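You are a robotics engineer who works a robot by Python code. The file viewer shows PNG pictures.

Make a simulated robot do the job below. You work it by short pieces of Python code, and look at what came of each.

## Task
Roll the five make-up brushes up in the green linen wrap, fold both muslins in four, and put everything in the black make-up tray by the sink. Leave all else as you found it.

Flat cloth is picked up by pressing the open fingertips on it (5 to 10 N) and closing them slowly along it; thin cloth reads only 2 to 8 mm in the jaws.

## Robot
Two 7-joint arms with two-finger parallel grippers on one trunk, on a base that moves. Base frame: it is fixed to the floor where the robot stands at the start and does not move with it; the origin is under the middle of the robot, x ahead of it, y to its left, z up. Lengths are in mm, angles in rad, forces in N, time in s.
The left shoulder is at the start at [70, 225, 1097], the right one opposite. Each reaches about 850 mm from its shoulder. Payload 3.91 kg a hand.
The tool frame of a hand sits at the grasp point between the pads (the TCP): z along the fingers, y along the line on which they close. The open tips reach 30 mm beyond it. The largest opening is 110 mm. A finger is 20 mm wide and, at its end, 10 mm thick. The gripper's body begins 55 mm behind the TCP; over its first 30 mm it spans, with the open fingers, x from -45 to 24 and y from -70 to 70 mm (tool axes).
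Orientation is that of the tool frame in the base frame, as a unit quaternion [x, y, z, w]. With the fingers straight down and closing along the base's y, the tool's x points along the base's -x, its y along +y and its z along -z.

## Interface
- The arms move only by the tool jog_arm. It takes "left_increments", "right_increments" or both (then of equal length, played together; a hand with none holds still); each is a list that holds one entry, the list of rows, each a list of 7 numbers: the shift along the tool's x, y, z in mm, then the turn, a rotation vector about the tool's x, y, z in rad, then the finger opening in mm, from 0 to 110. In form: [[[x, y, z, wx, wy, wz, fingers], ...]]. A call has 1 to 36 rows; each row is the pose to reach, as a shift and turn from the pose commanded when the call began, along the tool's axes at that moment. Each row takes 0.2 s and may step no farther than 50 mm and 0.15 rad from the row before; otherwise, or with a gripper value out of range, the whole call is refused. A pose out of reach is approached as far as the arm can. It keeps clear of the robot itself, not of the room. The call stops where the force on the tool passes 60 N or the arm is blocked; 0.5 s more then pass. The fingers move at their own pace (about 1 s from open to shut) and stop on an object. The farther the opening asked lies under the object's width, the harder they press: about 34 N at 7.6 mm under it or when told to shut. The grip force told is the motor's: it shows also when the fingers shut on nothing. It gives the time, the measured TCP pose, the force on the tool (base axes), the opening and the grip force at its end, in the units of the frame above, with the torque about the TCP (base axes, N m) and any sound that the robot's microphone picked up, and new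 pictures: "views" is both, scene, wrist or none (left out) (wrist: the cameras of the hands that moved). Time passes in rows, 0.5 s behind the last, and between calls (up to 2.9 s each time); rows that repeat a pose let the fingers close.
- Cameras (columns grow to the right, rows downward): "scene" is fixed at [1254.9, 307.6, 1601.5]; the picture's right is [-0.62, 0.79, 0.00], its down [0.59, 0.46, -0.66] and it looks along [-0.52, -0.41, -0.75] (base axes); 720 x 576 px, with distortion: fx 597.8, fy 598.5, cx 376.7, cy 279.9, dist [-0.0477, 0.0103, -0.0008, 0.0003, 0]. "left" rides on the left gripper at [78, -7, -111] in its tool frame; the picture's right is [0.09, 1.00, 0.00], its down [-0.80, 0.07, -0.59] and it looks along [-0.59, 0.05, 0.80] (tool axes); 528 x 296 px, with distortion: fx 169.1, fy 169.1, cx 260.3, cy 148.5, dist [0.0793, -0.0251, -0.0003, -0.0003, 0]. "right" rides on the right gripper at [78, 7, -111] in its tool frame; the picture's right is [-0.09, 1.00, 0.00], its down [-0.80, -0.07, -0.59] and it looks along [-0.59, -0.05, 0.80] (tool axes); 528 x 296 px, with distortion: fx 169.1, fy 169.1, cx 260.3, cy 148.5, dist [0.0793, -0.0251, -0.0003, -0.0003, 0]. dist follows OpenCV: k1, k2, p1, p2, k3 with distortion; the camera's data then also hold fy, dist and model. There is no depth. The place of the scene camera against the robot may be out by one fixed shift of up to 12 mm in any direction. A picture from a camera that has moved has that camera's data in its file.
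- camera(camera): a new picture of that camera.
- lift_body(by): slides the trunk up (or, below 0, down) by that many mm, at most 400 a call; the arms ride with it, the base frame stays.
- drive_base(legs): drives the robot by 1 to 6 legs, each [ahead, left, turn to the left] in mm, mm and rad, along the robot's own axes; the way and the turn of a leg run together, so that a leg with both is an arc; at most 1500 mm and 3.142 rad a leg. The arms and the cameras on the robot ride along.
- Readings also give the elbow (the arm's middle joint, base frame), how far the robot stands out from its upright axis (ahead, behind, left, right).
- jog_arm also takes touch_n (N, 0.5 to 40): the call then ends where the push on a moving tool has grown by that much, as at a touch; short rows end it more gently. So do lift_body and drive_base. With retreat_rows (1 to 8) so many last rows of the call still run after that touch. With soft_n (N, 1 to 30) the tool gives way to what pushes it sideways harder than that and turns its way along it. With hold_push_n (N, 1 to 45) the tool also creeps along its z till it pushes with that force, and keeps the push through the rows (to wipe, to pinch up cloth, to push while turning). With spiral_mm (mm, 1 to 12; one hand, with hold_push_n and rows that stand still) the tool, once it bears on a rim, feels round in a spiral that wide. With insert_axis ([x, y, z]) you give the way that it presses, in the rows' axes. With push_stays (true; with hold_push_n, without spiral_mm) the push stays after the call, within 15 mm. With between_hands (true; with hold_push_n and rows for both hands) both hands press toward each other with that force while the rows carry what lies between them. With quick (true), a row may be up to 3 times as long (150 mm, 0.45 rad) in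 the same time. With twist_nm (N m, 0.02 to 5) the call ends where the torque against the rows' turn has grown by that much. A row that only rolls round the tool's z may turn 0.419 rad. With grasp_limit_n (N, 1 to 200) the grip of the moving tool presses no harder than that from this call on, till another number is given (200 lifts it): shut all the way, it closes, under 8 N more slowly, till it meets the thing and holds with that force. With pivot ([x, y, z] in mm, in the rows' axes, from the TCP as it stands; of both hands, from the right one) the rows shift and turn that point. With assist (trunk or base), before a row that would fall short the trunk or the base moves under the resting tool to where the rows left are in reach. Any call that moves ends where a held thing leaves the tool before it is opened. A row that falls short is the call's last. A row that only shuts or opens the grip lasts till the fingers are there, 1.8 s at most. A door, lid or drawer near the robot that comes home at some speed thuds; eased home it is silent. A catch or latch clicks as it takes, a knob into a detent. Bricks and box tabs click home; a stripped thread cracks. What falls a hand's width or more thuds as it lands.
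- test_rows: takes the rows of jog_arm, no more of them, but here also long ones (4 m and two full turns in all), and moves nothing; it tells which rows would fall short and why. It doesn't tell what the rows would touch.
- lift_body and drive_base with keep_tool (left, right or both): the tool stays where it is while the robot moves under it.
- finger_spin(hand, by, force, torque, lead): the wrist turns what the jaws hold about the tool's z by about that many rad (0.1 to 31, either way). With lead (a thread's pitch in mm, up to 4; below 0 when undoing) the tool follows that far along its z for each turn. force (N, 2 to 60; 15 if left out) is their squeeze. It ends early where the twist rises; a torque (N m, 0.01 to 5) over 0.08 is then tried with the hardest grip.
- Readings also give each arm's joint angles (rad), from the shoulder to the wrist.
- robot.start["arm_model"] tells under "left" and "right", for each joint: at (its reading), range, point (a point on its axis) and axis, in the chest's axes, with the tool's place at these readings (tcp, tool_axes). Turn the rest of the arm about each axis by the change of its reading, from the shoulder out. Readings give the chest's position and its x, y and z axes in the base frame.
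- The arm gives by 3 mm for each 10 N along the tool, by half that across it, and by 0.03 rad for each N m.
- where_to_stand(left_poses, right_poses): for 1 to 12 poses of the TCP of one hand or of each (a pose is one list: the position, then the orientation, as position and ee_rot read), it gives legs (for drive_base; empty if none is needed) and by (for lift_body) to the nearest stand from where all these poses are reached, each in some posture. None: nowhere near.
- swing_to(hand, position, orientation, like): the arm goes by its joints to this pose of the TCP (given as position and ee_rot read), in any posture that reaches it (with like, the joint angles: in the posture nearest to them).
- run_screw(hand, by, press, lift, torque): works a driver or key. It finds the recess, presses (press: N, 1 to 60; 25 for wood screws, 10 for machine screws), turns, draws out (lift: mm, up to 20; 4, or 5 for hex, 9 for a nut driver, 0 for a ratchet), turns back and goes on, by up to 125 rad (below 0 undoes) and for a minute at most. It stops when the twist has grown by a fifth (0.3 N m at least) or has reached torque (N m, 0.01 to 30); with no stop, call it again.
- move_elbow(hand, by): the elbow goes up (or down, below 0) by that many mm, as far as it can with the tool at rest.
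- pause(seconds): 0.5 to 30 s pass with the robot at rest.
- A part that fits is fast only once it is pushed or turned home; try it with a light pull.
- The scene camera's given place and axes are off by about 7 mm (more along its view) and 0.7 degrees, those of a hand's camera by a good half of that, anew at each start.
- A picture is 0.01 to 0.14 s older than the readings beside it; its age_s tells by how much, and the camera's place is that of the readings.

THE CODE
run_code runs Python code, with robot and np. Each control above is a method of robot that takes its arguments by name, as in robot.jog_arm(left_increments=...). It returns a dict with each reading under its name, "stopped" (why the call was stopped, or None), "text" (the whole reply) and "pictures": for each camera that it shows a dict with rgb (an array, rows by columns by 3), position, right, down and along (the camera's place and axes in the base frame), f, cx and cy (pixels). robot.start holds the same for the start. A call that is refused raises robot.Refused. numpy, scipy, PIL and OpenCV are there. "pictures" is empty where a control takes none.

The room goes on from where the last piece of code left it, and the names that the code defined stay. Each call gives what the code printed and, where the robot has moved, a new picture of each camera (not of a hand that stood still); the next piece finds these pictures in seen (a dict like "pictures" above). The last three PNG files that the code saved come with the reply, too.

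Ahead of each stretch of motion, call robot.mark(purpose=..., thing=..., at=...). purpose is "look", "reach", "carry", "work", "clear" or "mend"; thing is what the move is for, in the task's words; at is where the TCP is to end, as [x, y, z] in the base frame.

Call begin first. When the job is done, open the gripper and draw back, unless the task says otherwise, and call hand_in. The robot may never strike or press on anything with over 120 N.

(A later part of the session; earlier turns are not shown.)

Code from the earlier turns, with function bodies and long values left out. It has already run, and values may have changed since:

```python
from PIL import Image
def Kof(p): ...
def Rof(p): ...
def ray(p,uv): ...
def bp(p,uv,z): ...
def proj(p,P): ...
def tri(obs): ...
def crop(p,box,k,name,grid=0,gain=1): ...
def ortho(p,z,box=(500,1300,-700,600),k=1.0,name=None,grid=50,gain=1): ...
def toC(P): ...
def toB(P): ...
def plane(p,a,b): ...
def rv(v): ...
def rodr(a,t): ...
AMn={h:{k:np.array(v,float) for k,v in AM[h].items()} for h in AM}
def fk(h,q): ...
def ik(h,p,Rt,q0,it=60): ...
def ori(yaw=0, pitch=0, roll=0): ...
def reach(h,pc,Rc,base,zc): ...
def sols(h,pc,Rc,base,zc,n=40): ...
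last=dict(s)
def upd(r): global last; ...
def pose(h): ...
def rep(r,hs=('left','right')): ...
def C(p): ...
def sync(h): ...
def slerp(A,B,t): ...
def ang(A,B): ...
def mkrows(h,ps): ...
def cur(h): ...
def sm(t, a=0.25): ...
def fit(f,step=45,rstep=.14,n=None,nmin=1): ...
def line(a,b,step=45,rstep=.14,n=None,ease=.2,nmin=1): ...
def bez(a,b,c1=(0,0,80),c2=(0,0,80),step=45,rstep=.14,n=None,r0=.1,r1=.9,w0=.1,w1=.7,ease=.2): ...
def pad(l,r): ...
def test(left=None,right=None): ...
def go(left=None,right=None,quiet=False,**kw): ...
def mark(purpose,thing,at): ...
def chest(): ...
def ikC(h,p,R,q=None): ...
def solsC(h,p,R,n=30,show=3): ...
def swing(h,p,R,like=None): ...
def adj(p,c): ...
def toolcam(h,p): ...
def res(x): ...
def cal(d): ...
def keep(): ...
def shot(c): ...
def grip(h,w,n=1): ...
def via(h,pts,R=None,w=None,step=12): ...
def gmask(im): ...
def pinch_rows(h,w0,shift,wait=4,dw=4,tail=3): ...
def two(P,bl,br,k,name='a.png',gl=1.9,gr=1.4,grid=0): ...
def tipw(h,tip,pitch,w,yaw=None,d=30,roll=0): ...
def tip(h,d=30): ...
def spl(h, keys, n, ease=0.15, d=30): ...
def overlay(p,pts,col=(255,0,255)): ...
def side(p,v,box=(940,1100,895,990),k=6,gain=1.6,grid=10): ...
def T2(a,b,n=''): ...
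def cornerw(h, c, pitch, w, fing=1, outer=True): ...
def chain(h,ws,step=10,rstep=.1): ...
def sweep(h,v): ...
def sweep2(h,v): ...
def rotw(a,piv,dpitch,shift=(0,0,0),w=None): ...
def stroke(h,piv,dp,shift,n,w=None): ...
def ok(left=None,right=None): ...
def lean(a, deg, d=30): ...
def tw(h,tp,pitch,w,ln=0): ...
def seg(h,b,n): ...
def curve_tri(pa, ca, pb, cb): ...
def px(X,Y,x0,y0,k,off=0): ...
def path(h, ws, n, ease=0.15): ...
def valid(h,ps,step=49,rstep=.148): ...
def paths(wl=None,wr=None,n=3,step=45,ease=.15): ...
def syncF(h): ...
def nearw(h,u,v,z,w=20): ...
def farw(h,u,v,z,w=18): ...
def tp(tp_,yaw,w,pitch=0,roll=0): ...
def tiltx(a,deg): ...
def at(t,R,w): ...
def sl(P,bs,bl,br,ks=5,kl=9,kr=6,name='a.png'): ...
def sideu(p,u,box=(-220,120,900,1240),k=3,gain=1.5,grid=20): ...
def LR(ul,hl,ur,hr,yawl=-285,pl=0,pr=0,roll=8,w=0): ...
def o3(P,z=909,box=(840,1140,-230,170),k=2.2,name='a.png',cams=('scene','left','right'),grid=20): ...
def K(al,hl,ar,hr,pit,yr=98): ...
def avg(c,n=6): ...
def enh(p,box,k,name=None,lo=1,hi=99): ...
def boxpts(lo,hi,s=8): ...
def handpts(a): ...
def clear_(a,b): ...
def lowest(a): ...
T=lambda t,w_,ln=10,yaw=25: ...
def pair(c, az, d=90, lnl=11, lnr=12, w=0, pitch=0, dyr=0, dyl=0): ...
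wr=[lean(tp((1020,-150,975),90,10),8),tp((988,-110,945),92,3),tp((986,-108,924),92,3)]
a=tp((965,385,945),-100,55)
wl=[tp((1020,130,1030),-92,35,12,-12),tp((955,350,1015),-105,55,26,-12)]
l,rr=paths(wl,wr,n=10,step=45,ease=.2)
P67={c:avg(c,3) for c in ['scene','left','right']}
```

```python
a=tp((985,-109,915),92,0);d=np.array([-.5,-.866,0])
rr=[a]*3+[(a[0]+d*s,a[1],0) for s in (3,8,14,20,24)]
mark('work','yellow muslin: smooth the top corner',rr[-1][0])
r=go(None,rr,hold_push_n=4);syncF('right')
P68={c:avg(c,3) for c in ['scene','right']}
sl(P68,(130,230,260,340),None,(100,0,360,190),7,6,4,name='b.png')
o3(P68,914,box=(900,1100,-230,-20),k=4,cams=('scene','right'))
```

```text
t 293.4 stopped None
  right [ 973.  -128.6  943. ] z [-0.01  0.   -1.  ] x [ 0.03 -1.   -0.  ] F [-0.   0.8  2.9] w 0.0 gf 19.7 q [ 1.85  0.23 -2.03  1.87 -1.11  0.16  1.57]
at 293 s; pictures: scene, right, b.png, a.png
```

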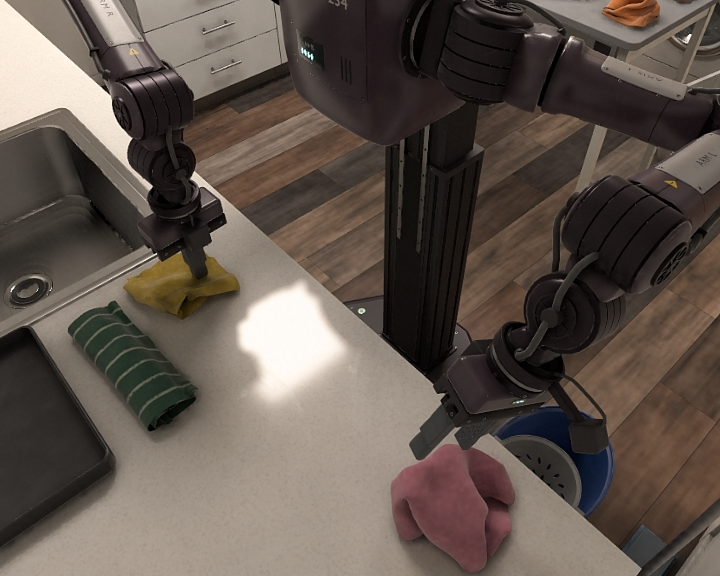

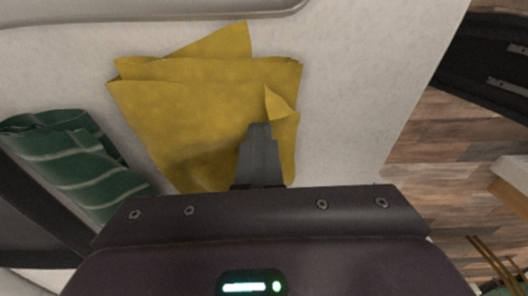

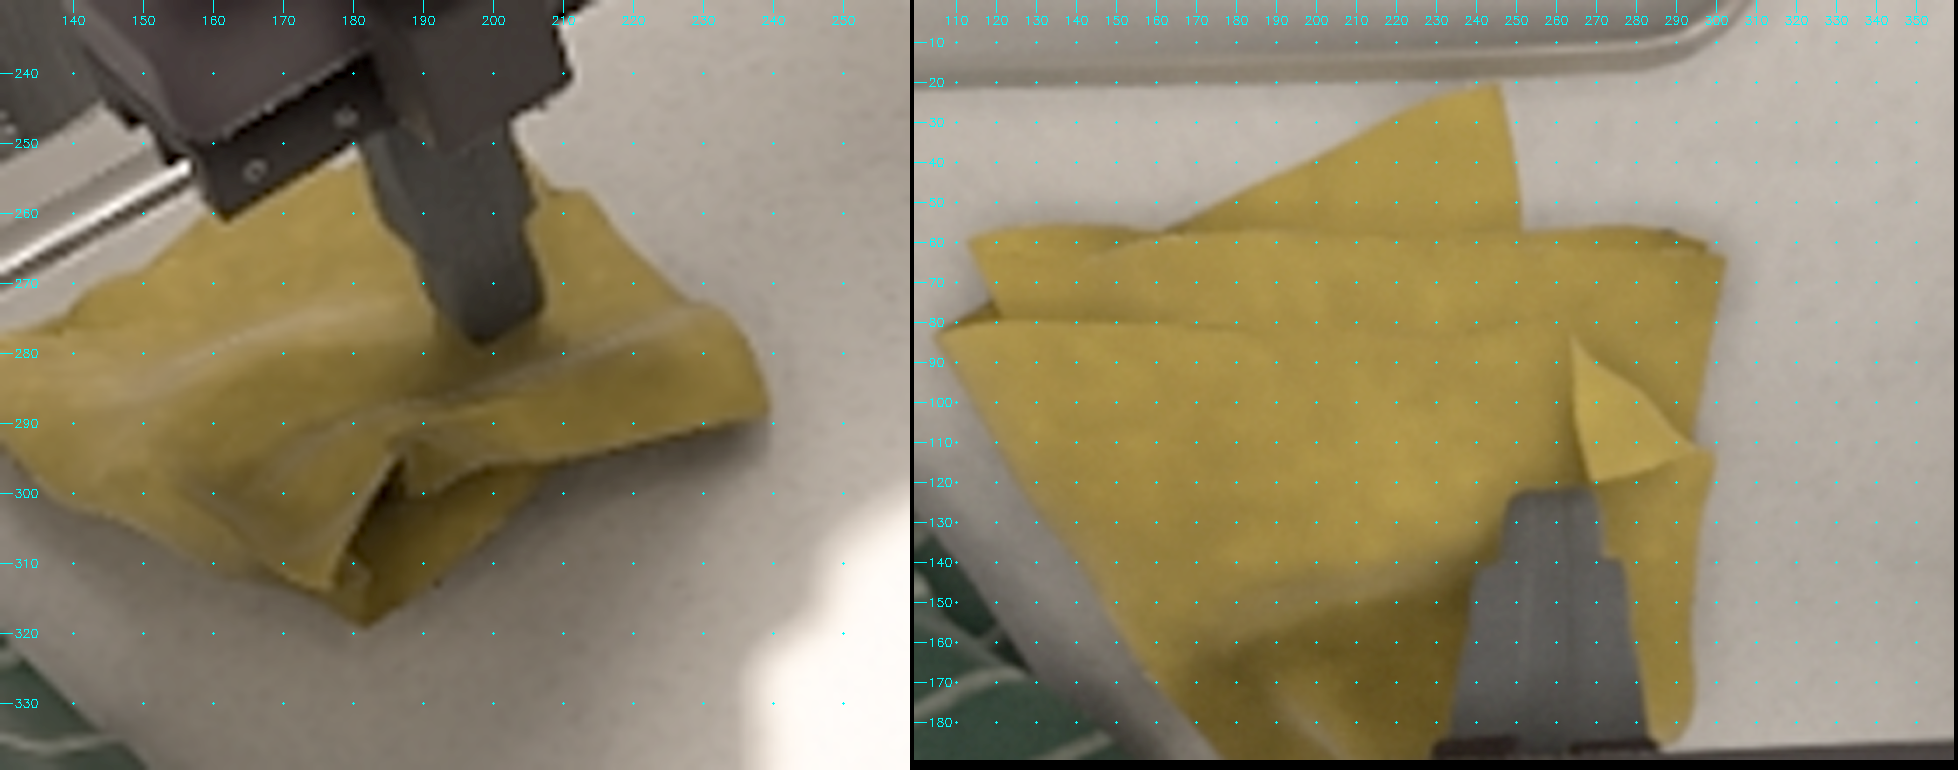

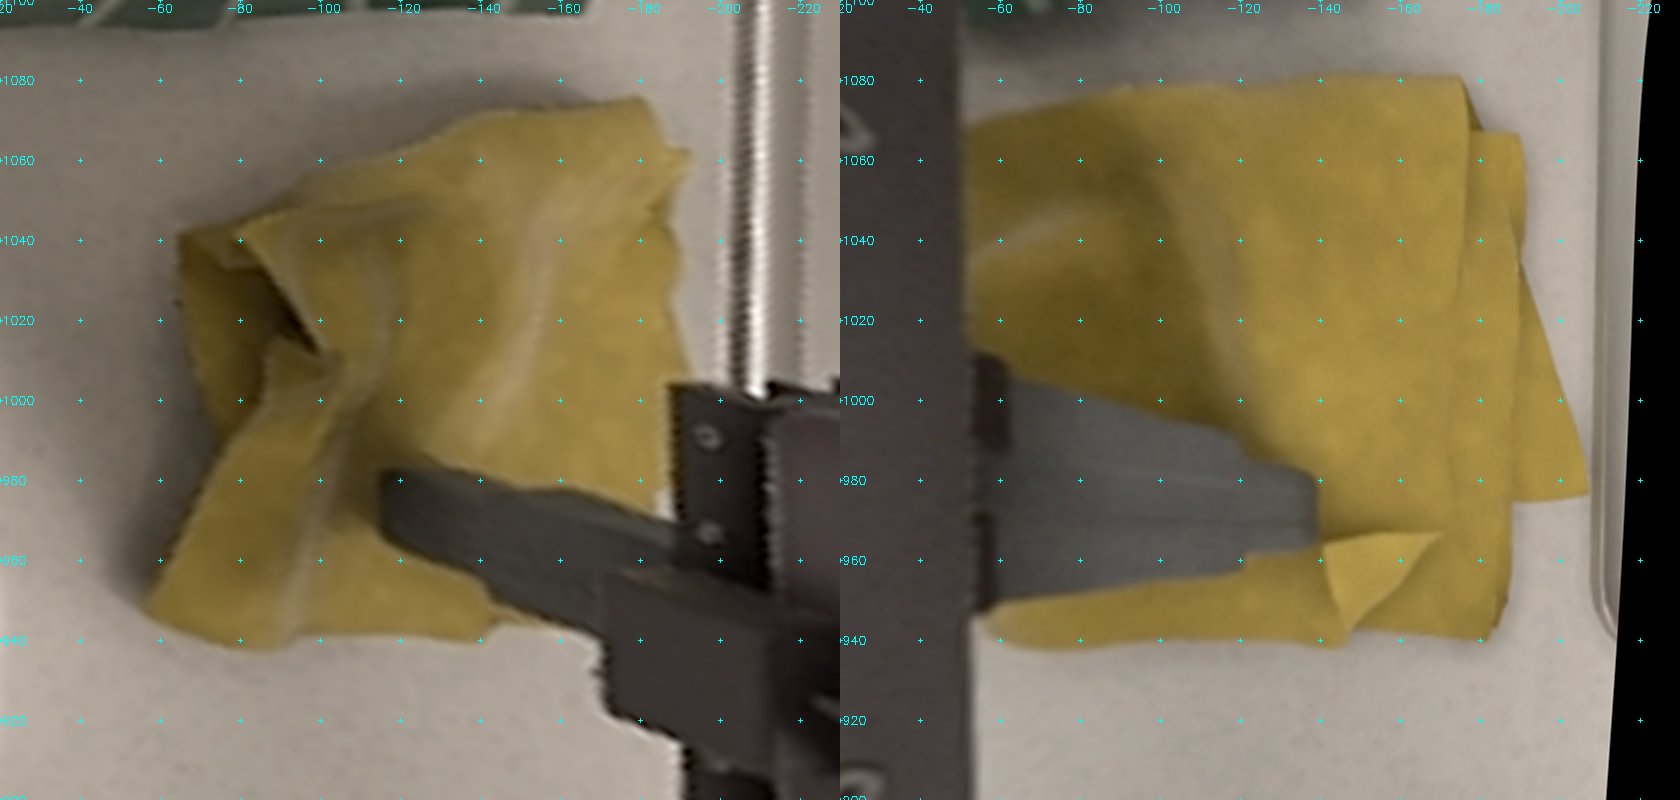

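```python
pts=[(972,-127,917.5),(966,-128,917.5),(961,-134,917.5),(957,-140,920),(953,-147,921),(949,-155,919),(947,-161,915),(947,-162,912.3),(947,-162,912.3),(947,-162,922),(950,-160,945),(958,-150,975),(968,-135,1000)]
rr=[tp(q,92,0) for q in pts[:-3]]+[tp(q,92,w_) for q,w_ in zip(pts[-3:],(8,20,30))]
mark('work','yellow muslin: smooth the top corner',rr[8][0])
if ok(None,rr): r=go(None,rr)
P69={c:avg(c,3) for c in ['scene','right']}
sl(P69,(115,230,260,340),None,(200,40,360,170),7,6,6,name='b.png')
o3(P69,914,box=(900,1100,-230,-20),k=4,cams=('scene','right'))
```

```text
t 297.0 stopped None
  right [ 967.6 -136.2 1029.3] z [ 0.  0. -1.] x [ 0.03 -1.   -0.  ] F [ 0.5 -0.4 -0.2] w 30.2 gf 0.1 q [ 2.02  0.31 -1.91  1.96 -1.23  0.32  1.6 ]
at 297 s; pictures: scene, right, b.png, a.png
```

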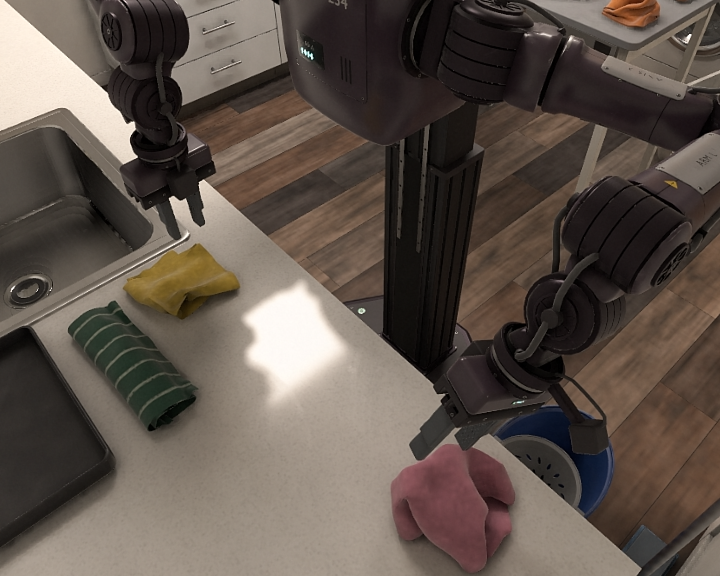

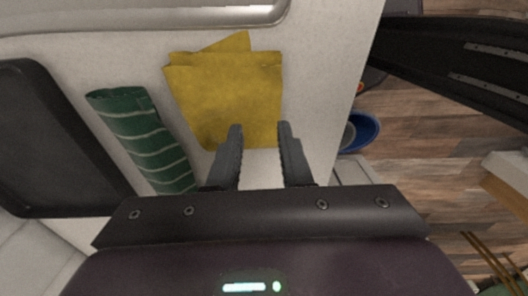

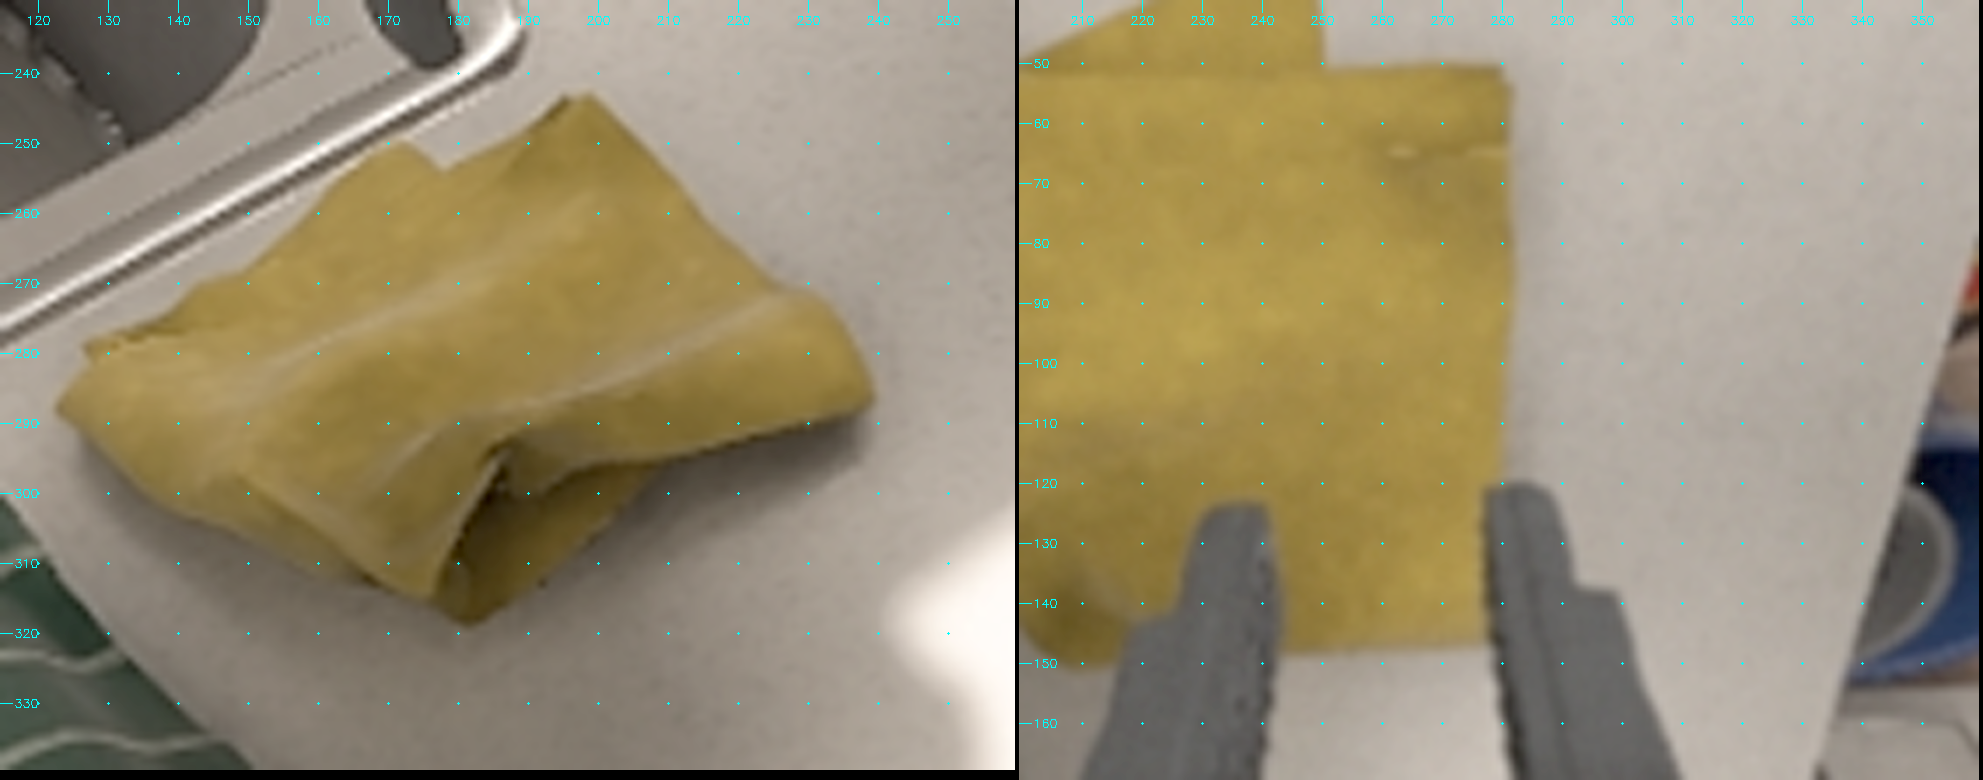

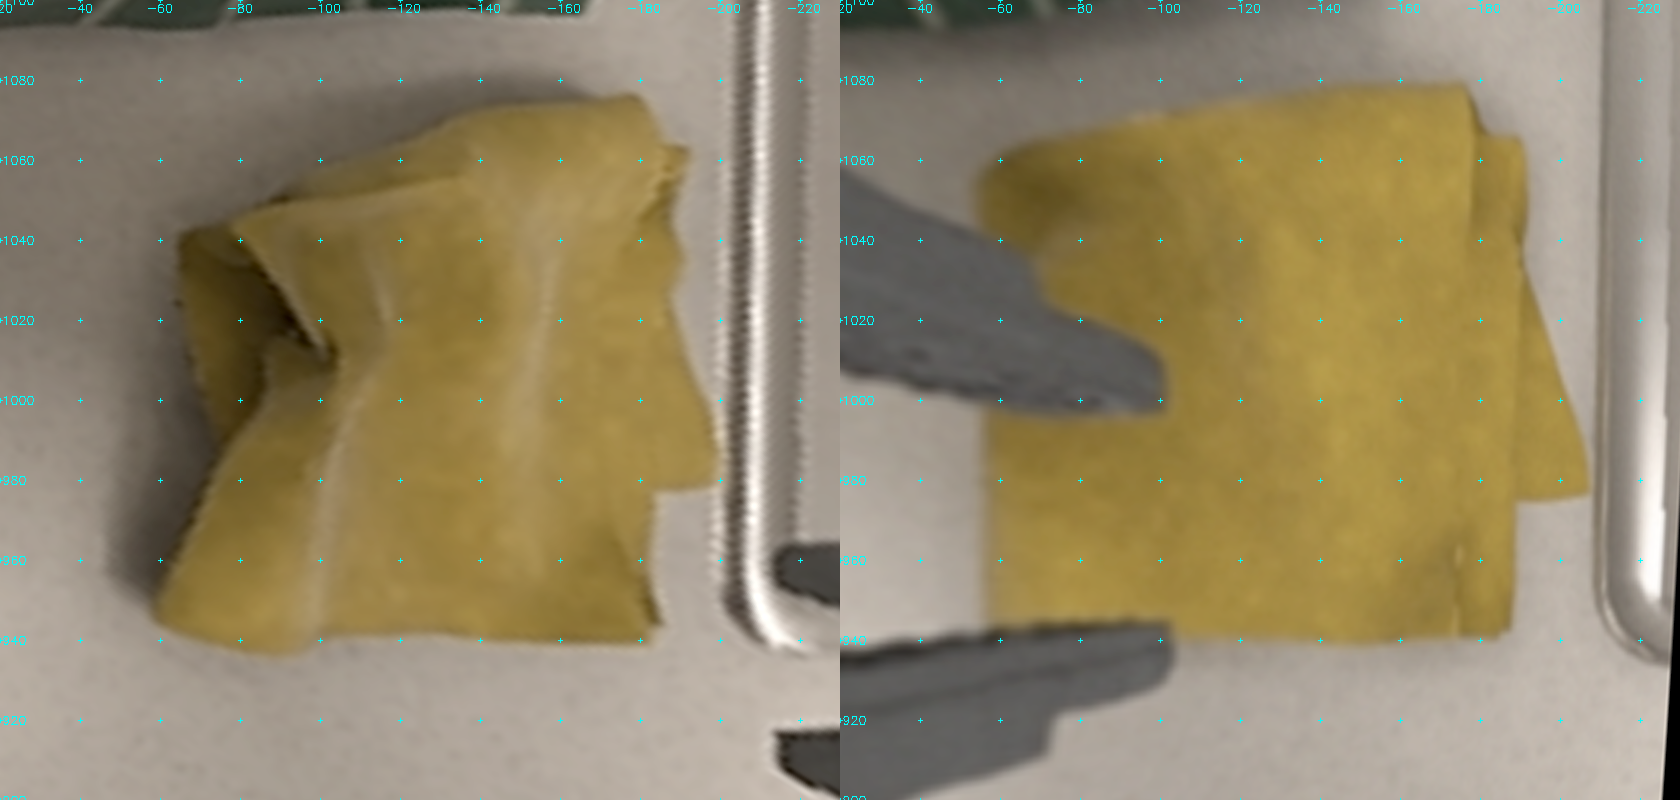

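```python
S,Lc=P69['scene'],P67['left']
for a,b in [((488,509),(199,19)),((391,485),(289,81)),((445,443.5),(236,118)),((470,475),(205,65)),((405,468),(276,106)),((514,497),(136,30))]:
    print(a,tri([(S,a),(Lc,b)]))
a=ortho(S,965,box=(850,1040,290,480),k=4.5,grid=10,gain=1.3);b=ortho(Lc,965,box=(850,1040,290,480),k=4.5,grid=10,gain=1.6)
Image.fromarray(np.hstack([a,b])).save('a.png')
```

```text
(488, 509) (array([944.26, 421.36, 947.82]), [array([1.2, 1.3]), array([1. , 2.8])])
(391, 485) (array([1012.8 ,  343.06,  972.85]), [array([2.8, 7.6]), array([-0.3,  7.7])])
(445, 443.5) (array([938.01, 346.33, 986.3 ]), [array([0.1, 0.7]), array([-0.1,  0.7])])
(470, 475) (array([932.73, 386.41, 952.23]), [array([2.2, 4.2]), array([1.3, 5.9])])
(405, 468) (array([988.33, 334.97, 982.37]), [array([0.1, 0.5]), array([-0. ,  0.5])])
(514, 497) (array([893.27, 423.08, 902.79]), [array([-1.1, -1.3]), array([-1.4, -2.5])])
at 297 s; pictures: a.png
```

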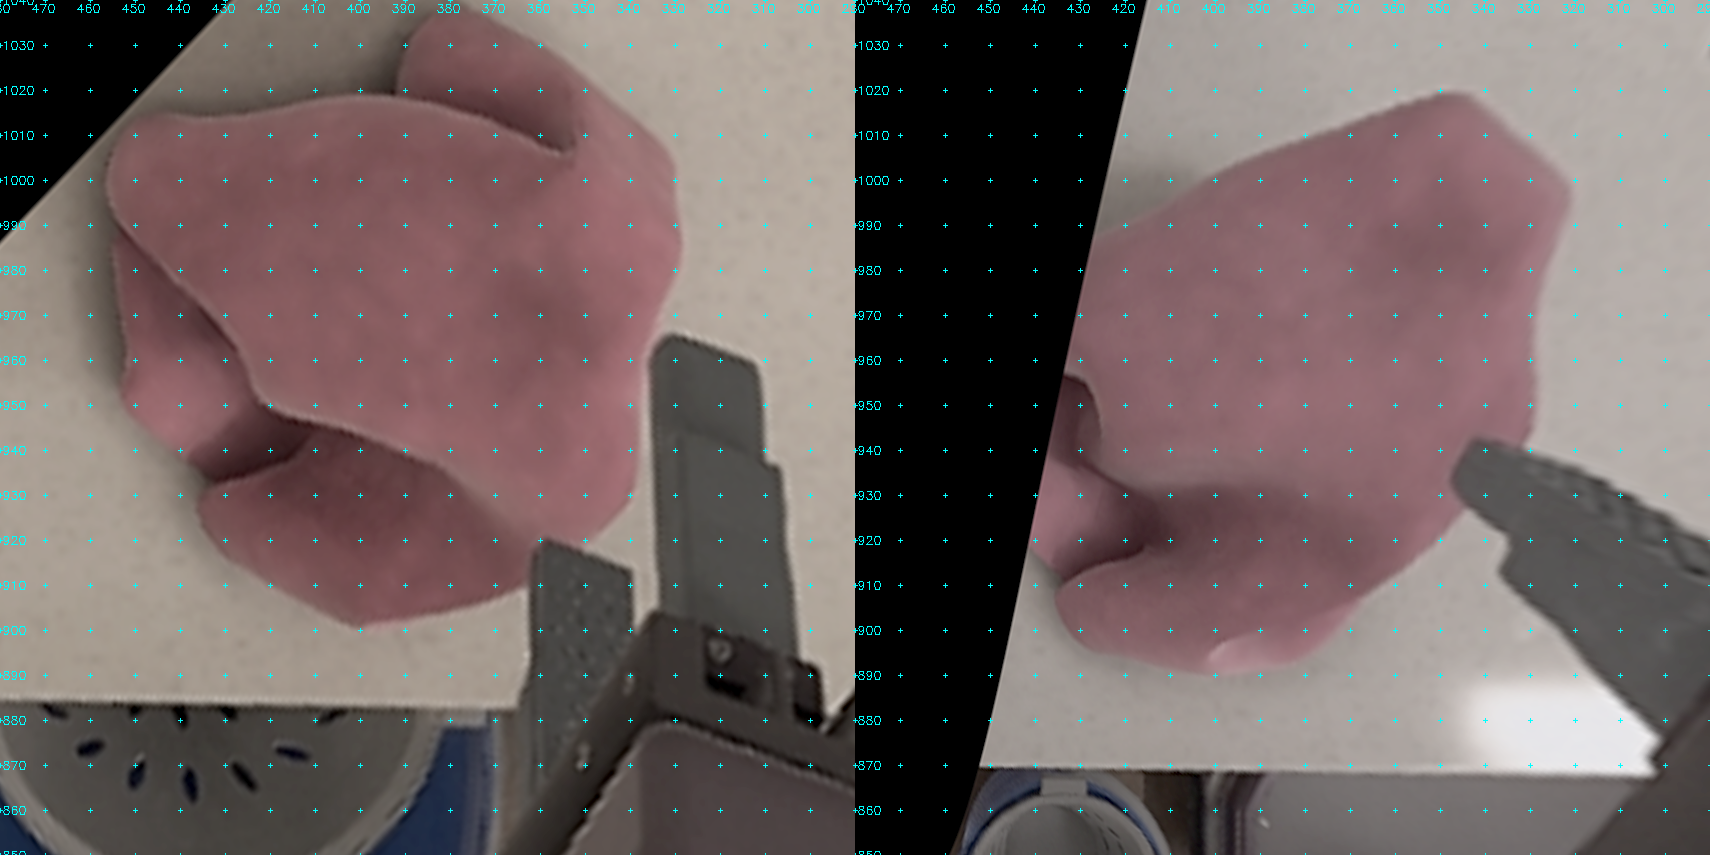

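```python
g=tp((947,349,953),-105,72,26,-12)
l,_=paths([tp((935,356,990),-105,72,26,-12),g],None,n=5,step=25)
l+=[(g[0],g[1],w_) for w_ in (50,25,0,0,0)]
mark('reach','pink muslin',g[0])
if ok(l): r=go(l,grasp_limit_n=14)
```

```text
t 303.4 stopped None
  left [934.1 355.6 981.5] z [ 0.43 -0.21 -0.88] x [ 0.32  0.94 -0.07] F [-1.9  0.6  1.2] w 10.7 gf 11.6 q [ 1.75  2.03 -1.82  2.05 -1.08  0.1  -0.29]
at 303 s; pictures: scene, left
```

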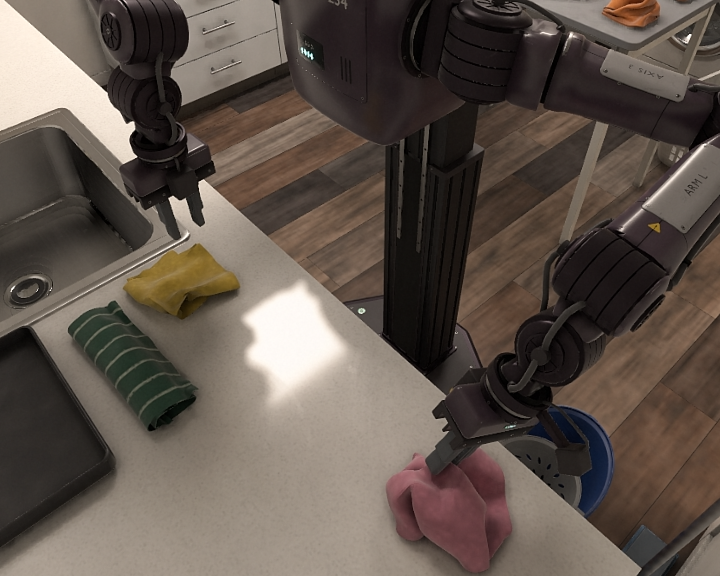

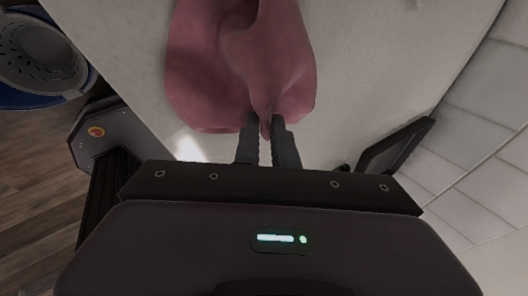

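```python
wl=[tp((955,345,1000),-105,0,25,-12),tp((985,290,1120),-107,0,18,-12),tp((1000,160,1235),-110,0,5,-8)]
wr=[tp((975,-105,1030),91,32,0,25),tp((1000,-10,1050),90,32,0,68)]
l,rr=paths(wl,wr,n=14,step=34,ease=.25)
print(len(l),min(round(clear_(a,b)) for a,b in zip(l,rr)),min(lowest(b)[2] for b in rr))
mark('work','pink muslin: lift to hang it out',l[-1][0])
if ok(l,rr): r=go(l,rr)
```

```text
15 234 1003.0
t 307.2 stopped None
  left [ 997.9  163.5 1267.2] z [ 0.08 -0.14 -0.99] x [ 0.35  0.93 -0.11] F [-1.8  1.4 -0.6] w 2.7 gf 14.1 q [-0.08  2.46  0.48  1.88 -1.25  0.98  0.46]
  right [ 999.9  -39.4 1060.5] z [-0.    0.93 -0.37] x [ 0.   -0.37 -0.93] F [-0.3 -2.7  1.4] w 30.2 gf 0.1 q [ 1.48  0.78 -1.78  2.   -0.24  0.28  1.26]
at 307 s; pictures: scene, right, left
```

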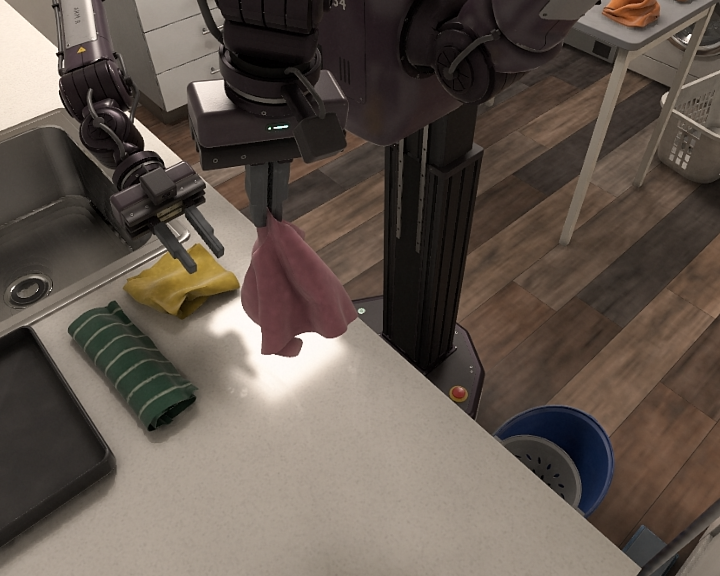

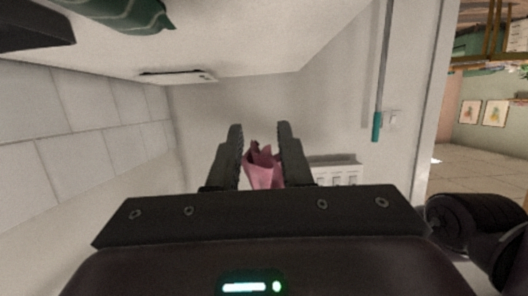

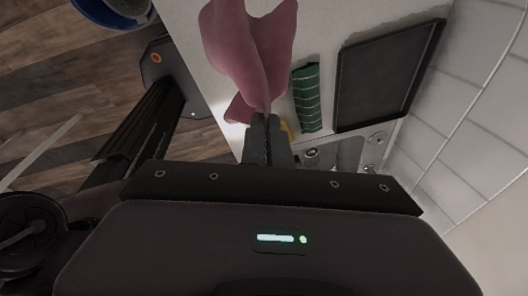

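```python
P70={c:shot(c) for c in ['scene','left','right']}
sl(P70,(225,200,370,375),(185,0,315,135),(230,125,300,195),4,5,9,name='a.png')
print(last['left_joint angles'],last['left_elbow'])
```

```text
[-0.077, 2.456, 0.475, 1.88, -1.251, 0.984, 0.464] [720.0, 176.0, 1490.0]
at 308 s; pictures: a.png
```

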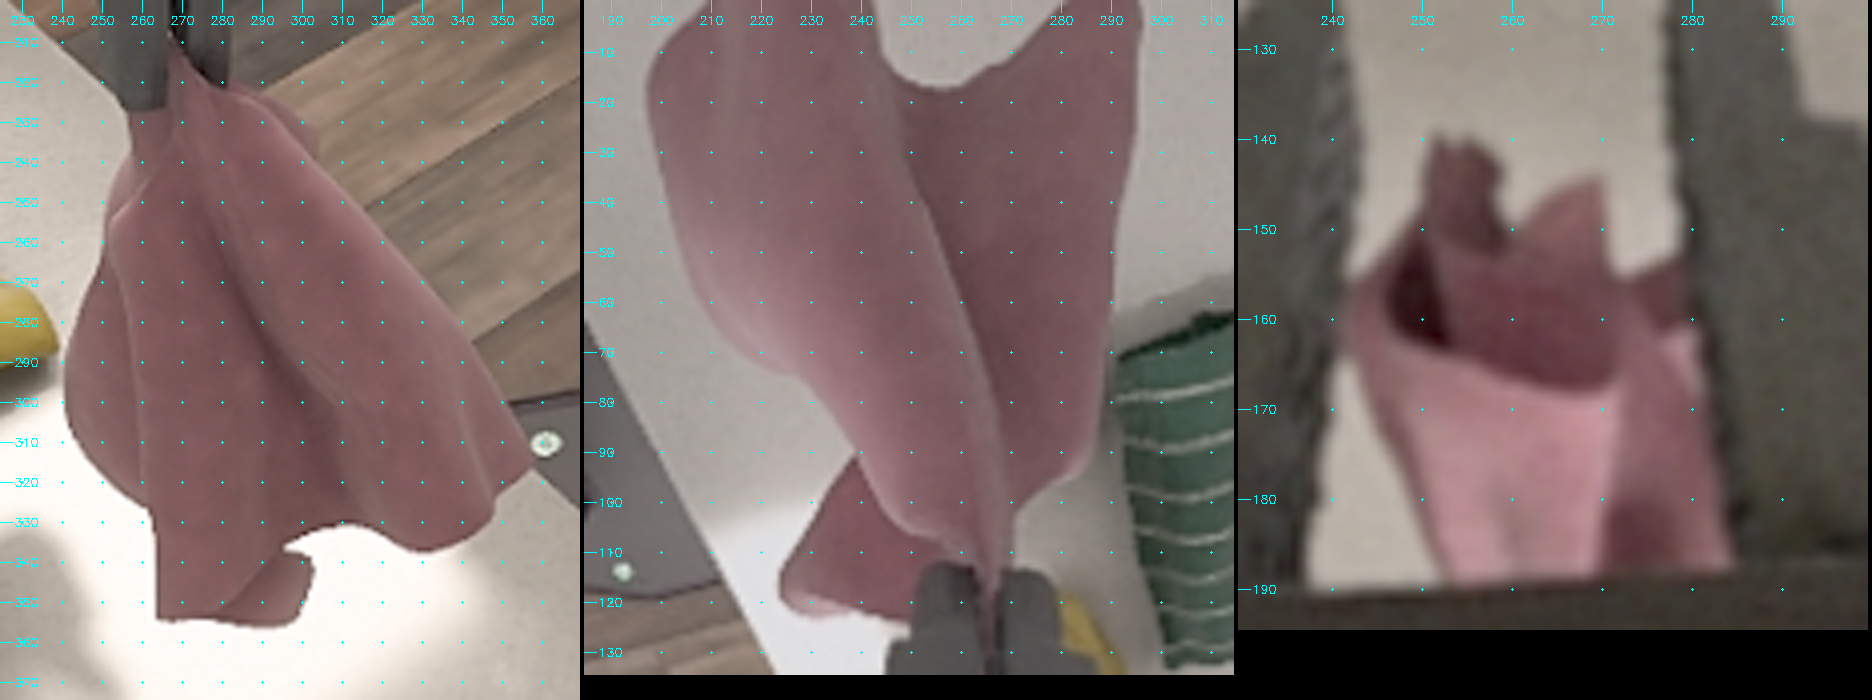

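```python
P71={c:avg(c,3) for c in ['scene','left','right']}
sl(P71,(225,200,370,375),(185,0,315,135),(230,125,300,195),4,5,9,name='a.png')
S,Lc,Rc=P71['scene'],P71['left'],P71['right']
def epi(pa,uv,pb,zs):
    return [(z,np.array(bp(pa,uv,z)).ravel()[:2].round().tolist(),proj(pb,np.array(bp(pa,uv,z)).ravel())[0].round(0).tolist()) for z in zs]
for uv in [(358,317),(264,354),(296,355),(241,300),(303,235)]:
    print(uv,epi(S,uv,Rc,range(1040,1190,25)))
print(Rc['position'],tip('left'))
```

```text
(358, 317) [(1040, [916.0, 182.0], [304.0, 109.0]), (1065, [929.0, 197.0], [297.0, 122.0]), (1090, [941.0, 212.0], [290.0, 133.0]), (1115, [954.0, 227.0], [284.0, 143.0]), (1140, [967.0, 242.0], [279.0, 152.0]), (1165, [979.0, 257.0], [274.0, 160.0])]
(264, 354) [(1040, [1028.0, 149.0], [246.0, 115.0]), (1065, [1035.0, 165.0], [244.0, 127.0]), (1090, [1043.0, 182.0], [243.0, 139.0]), (1115, [1051.0, 198.0], [242.0, 149.0]), (1140, [1058.0, 214.0], [241.0, 157.0]), (1165, [1066.0, 231.0], [239.0, 165.0])]
(296, 355) [(1040, [1003.0, 174.0], [260.0, 113.0]), (1065, [1011.0, 190.0], [257.0, 125.0]), (1090, [1020.0, 205.0], [255.0, 136.0]), (1115, [1029.0, 220.0], [252.0, 146.0]), (1140, [1037.0, 235.0], [250.0, 154.0]), (1165, [1046.0, 251.0], [248.0, 162.0])]
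(241, 300) [(1040, [1002.0, 66.0], [259.0, 117.0]), (1065, [1010.0, 86.0], [255.0, 133.0]), (1090, [1019.0, 106.0], [252.0, 147.0]), (1115, [1028.0, 126.0], [249.0, 158.0]), (1140, [1037.0, 147.0], [247.0, 167.0]), (1165, [1045.0, 167.0], [245.0, 175.0])]
(303, 235) [(1040, [877.0, 30.0], [375.0, 109.0]), (1065, [892.0, 51.0], [349.0, 131.0]), (1090, [906.0, 73.0], [330.0, 147.0]), (1115, [920.0, 95.0], [315.0, 159.0]), (1140, [935.0, 117.0], [303.0, 170.0]), (1165, [949.0, 139.0], [293.0, 178.0])]
[ 992.61 -163.2  1025.3 ] [1000.  160. 1235.]
at 308 s; pictures: a.png
```

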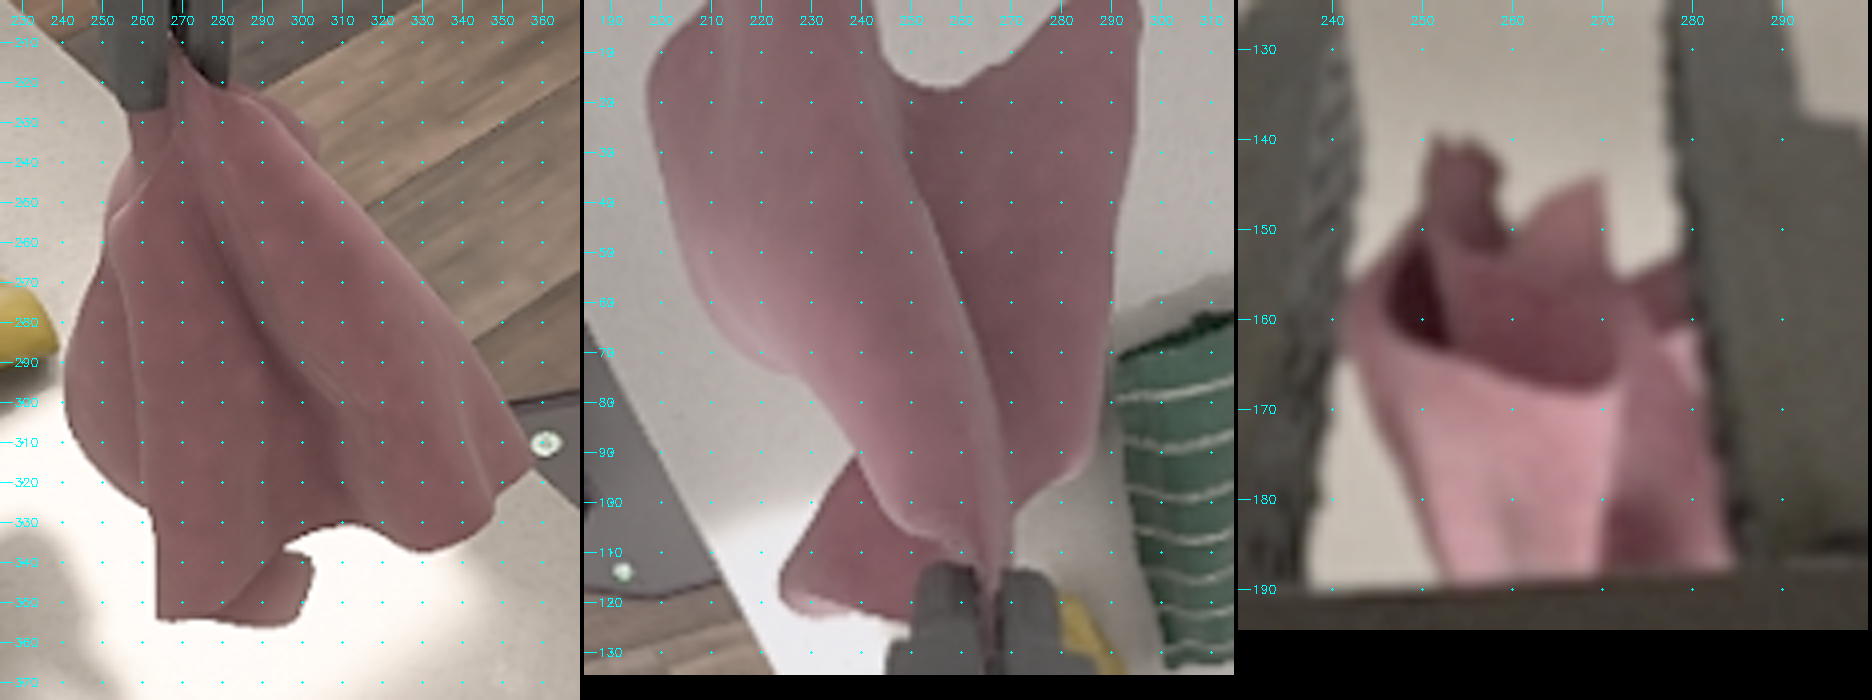

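```python
b=tp((995,75,1075),90,62,0,82)
rr=line(cur('right'),b,step=25)
mark('reach','pink muslin: a corner',b[0])
if ok(None,rr): r=go(None,rr)
P72={c:avg(c,3) for c in ['scene','left','right']}
sl(P72,(225,200,370,375),(185,0,315,135),(210,100,320,195),4,4,8,name='a.png')
```

```text
t 309.4 stopped None
  right [ 994.3   44.1 1079. ] z [-0.    0.99 -0.14] x [-0.   -0.14 -0.99] F [ 0.1 -3.5  0.9] w 62.1 gf 0.0 q [ 1.32  0.57 -1.72  1.88 -0.01  0.22  1.24]
at 309 s; pictures: scene, right, a.png
```

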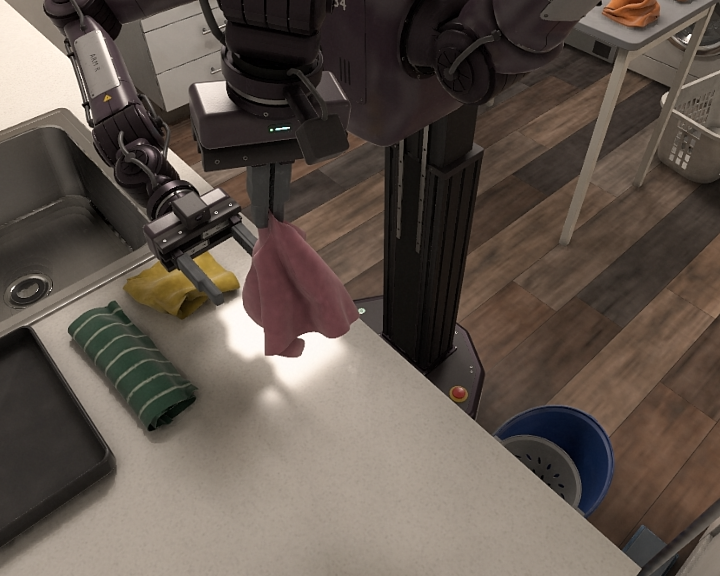

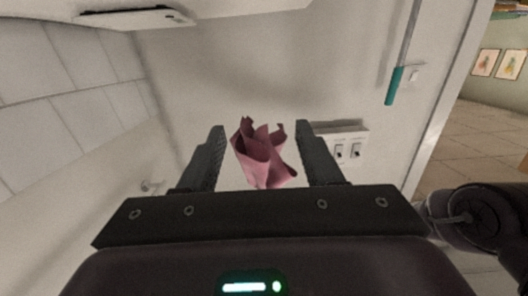

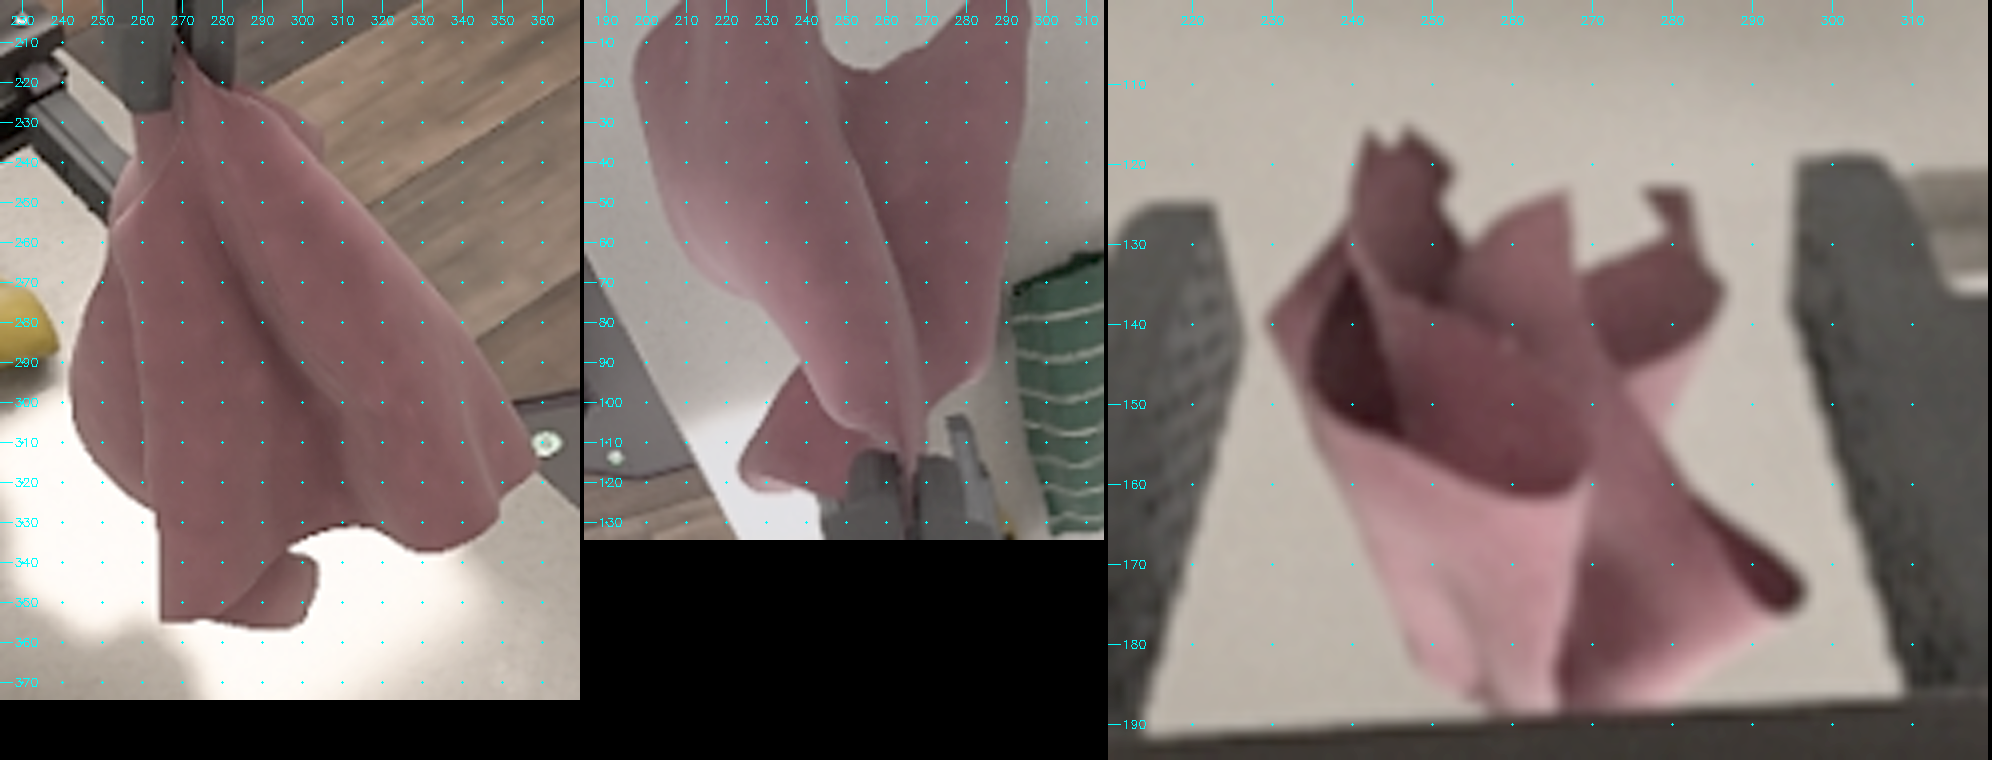

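```python
R1_,R2_=P71['right'],P72['right'];S,Lc=P72['scene'],P72['left']
for nm,a,b in [('C1',(270,144),(266.7,123)),('C2',(251.5,139.3),(242.2,115.5)),('C3',(255,140),(247,115)),('fold',(241.5,158),(229,139.5)),('lip',(266,168.5),(264,161))]:
    X,e=tri([(R1_,a),(R2_,b)]);print(nm,X.round(),e,'scene',proj(S,X)[0].round(),'left',proj(Lc,X)[0].round(),'dist',np.linalg.norm(X-tip('left')).round())
def epv(pa,uv,vs):
    d=ray(pa,uv)[0];c=np.array(pa['position'])
    for v in vs:
        X=c+d*(v-c[1])/d[1];print('   ',X.round(),'S',proj(S,X)[0].round(),'L',proj(Lc,X)[0].round(),'R1',proj(R1_,X)[0].round(1),'dist',np.linalg.norm(X-tip('left')).round())
for uv in [(266.7,123),(276,123),(242.2,115.5),(247,115),(296,174)]:
    print(uv);epv(R2_,uv,range(110,250,25))
crop(R2_,(220,105,305,192),13,'a.png',gain=1.5,grid=10)
```

```text
C1 [ 987.  185. 1106.] [array([0.3, 0. ]), array([-0.4,  0. ])] scene [307. 316.] left [237.  56.] dist 132.0
C2 [1027.  210. 1098.] [array([0.3, 0.1]), array([-0.4, -0.1])] scene [292. 358.] left [259.  22.] dist 148.0
C3 [1021.  232. 1105.] [array([0.2, 0.1]), array([-0.3, -0.1])] scene [310. 364.] left [250.   2.] dist 150.0
fold [1054.  203. 1138.] [array([-0.2, -0.1]), array([0.3, 0.1])] scene [260. 345.] left [288.  28.] dist 119.0
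lip [ 996.  123. 1136.] [array([1.4, 0. ]), array([-1.8,  0. ])] scene [261. 269.] left [257. 105.] dist 105.0
(266.7, 123)
    [ 986.  110. 1079.] S [268. 293.] L [251.  97.] R1 [271.  138.4] dist 164.0
    [ 986.  135. 1088.] S [281. 300.] L [247.  86.] R1 [270.8 140.6] dist 150.0
    [ 986.  160. 1097.] S [294. 308.] L [242.  73.] R1 [270.6 142.5] dist 138.0
    [ 986.  185. 1106.] S [308. 316.] L [236.  56.] R1 [270.5 144. ] dist 132.0
    [ 986.  210. 1115.] S [323. 325.] L [229.  36.] R1 [270.4 145.4] dist 131.0
    [ 987.  235. 1124.] S [339. 334.] L [220.  11.] R1 [270.3 146.6] dist 135.0
(276, 123)
    [ 976.  110. 1080.] S [276. 287.] L [245.  99.] R1 [277.2 138.4] dist 164.0
    [ 975.  135. 1089.] S [289. 294.] L [240.  88.] R1 [277.3 140.7] dist 150.0
    [ 973.  160. 1098.] S [303. 301.] L [234.  75.] R1 [277.4 142.5] dist 139.0
    [ 972.  185. 1107.] S [319. 308.] L [226.  60.] R1 [277.4 144.1] dist 133.0
    [ 971.  210. 1116.] S [335. 315.] L [217.  41.] R1 [277.5 145.5] dist 132.0
    [ 969.  235. 1126.] S [352. 324.] L [205.  17.] R1 [277.5 146.7] dist 136.0
(242.2, 115.5)
    [1012.  110. 1069.] S [251. 311.] L [264.  90.] R1 [254.8 133.1] dist 174.0
    [1016.  135. 1076.] S [261. 321.] L [263.  77.] R1 [254.  135.1] dist 162.0
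    [1019.  160. 1084.] S [271. 332.] L [262.  63.] R1 [253.2 136.8] dist 153.0
    [1023.  185. 1091.] S [281. 344.] L [260.  45.] R1 [252.6 138.3] dist 148.0
    [1027.  210. 1099.] S [293. 357.] L [259.  23.] R1 [252.1 139.5] dist 148.0
    [1030.  235. 1106.] S [305. 371.] L [257.  -5.] R1 [251.6 140.6] dist 152.0
(247, 115)
    [1007.  110. 1069.] S [255. 308.] L [261.  91.] R1 [258.  132.8] dist 174.0
    [1010.  135. 1076.] S [265. 318.] L [259.  79.] R1 [257.3 134.8] dist 161.0
    [1013.  160. 1083.] S [276. 329.] L [258.  64.] R1 [256.7 136.5] dist 152.0
    [1016.  185. 1091.] S [287. 340.] L [255.  47.] R1 [256.2 137.9] dist 147.0
    [1019.  210. 1098.] S [299. 353.] L [253.  25.] R1 [255.7 139.2] dist 147.0
    [1021.  235. 1106.] S [312. 365.] L [249.  -2.] R1 [255.3 140.3] dist 151.0
(296, 174)
    [ 954.  110. 1151.] S [284. 233.] L [234. 125.] R1 [292.6 177.8] dist 108.0
    [ 949.  135. 1170.] S [300. 229.] L [224. 120.] R1 [293.3 181.5] dist 86.0
    [ 944.  160. 1189.] S [318. 226.] L [211. 113.] R1 [293.9 184.6] dist 72.0
    [ 940.  185. 1209.] S [337. 222.] L [193. 103.] R1 [294.4 187.2] dist 70.0
    [ 935.  210. 1228.] S [358. 218.] L [166.  89.] R1 [294.8 189.4] dist 82.0
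    [ 930.  235. 1247.] S [381. 213.] L [123.  66.] R1 [295.2 191.4] dist 103.0
at 309 s; pictures: a.png
```

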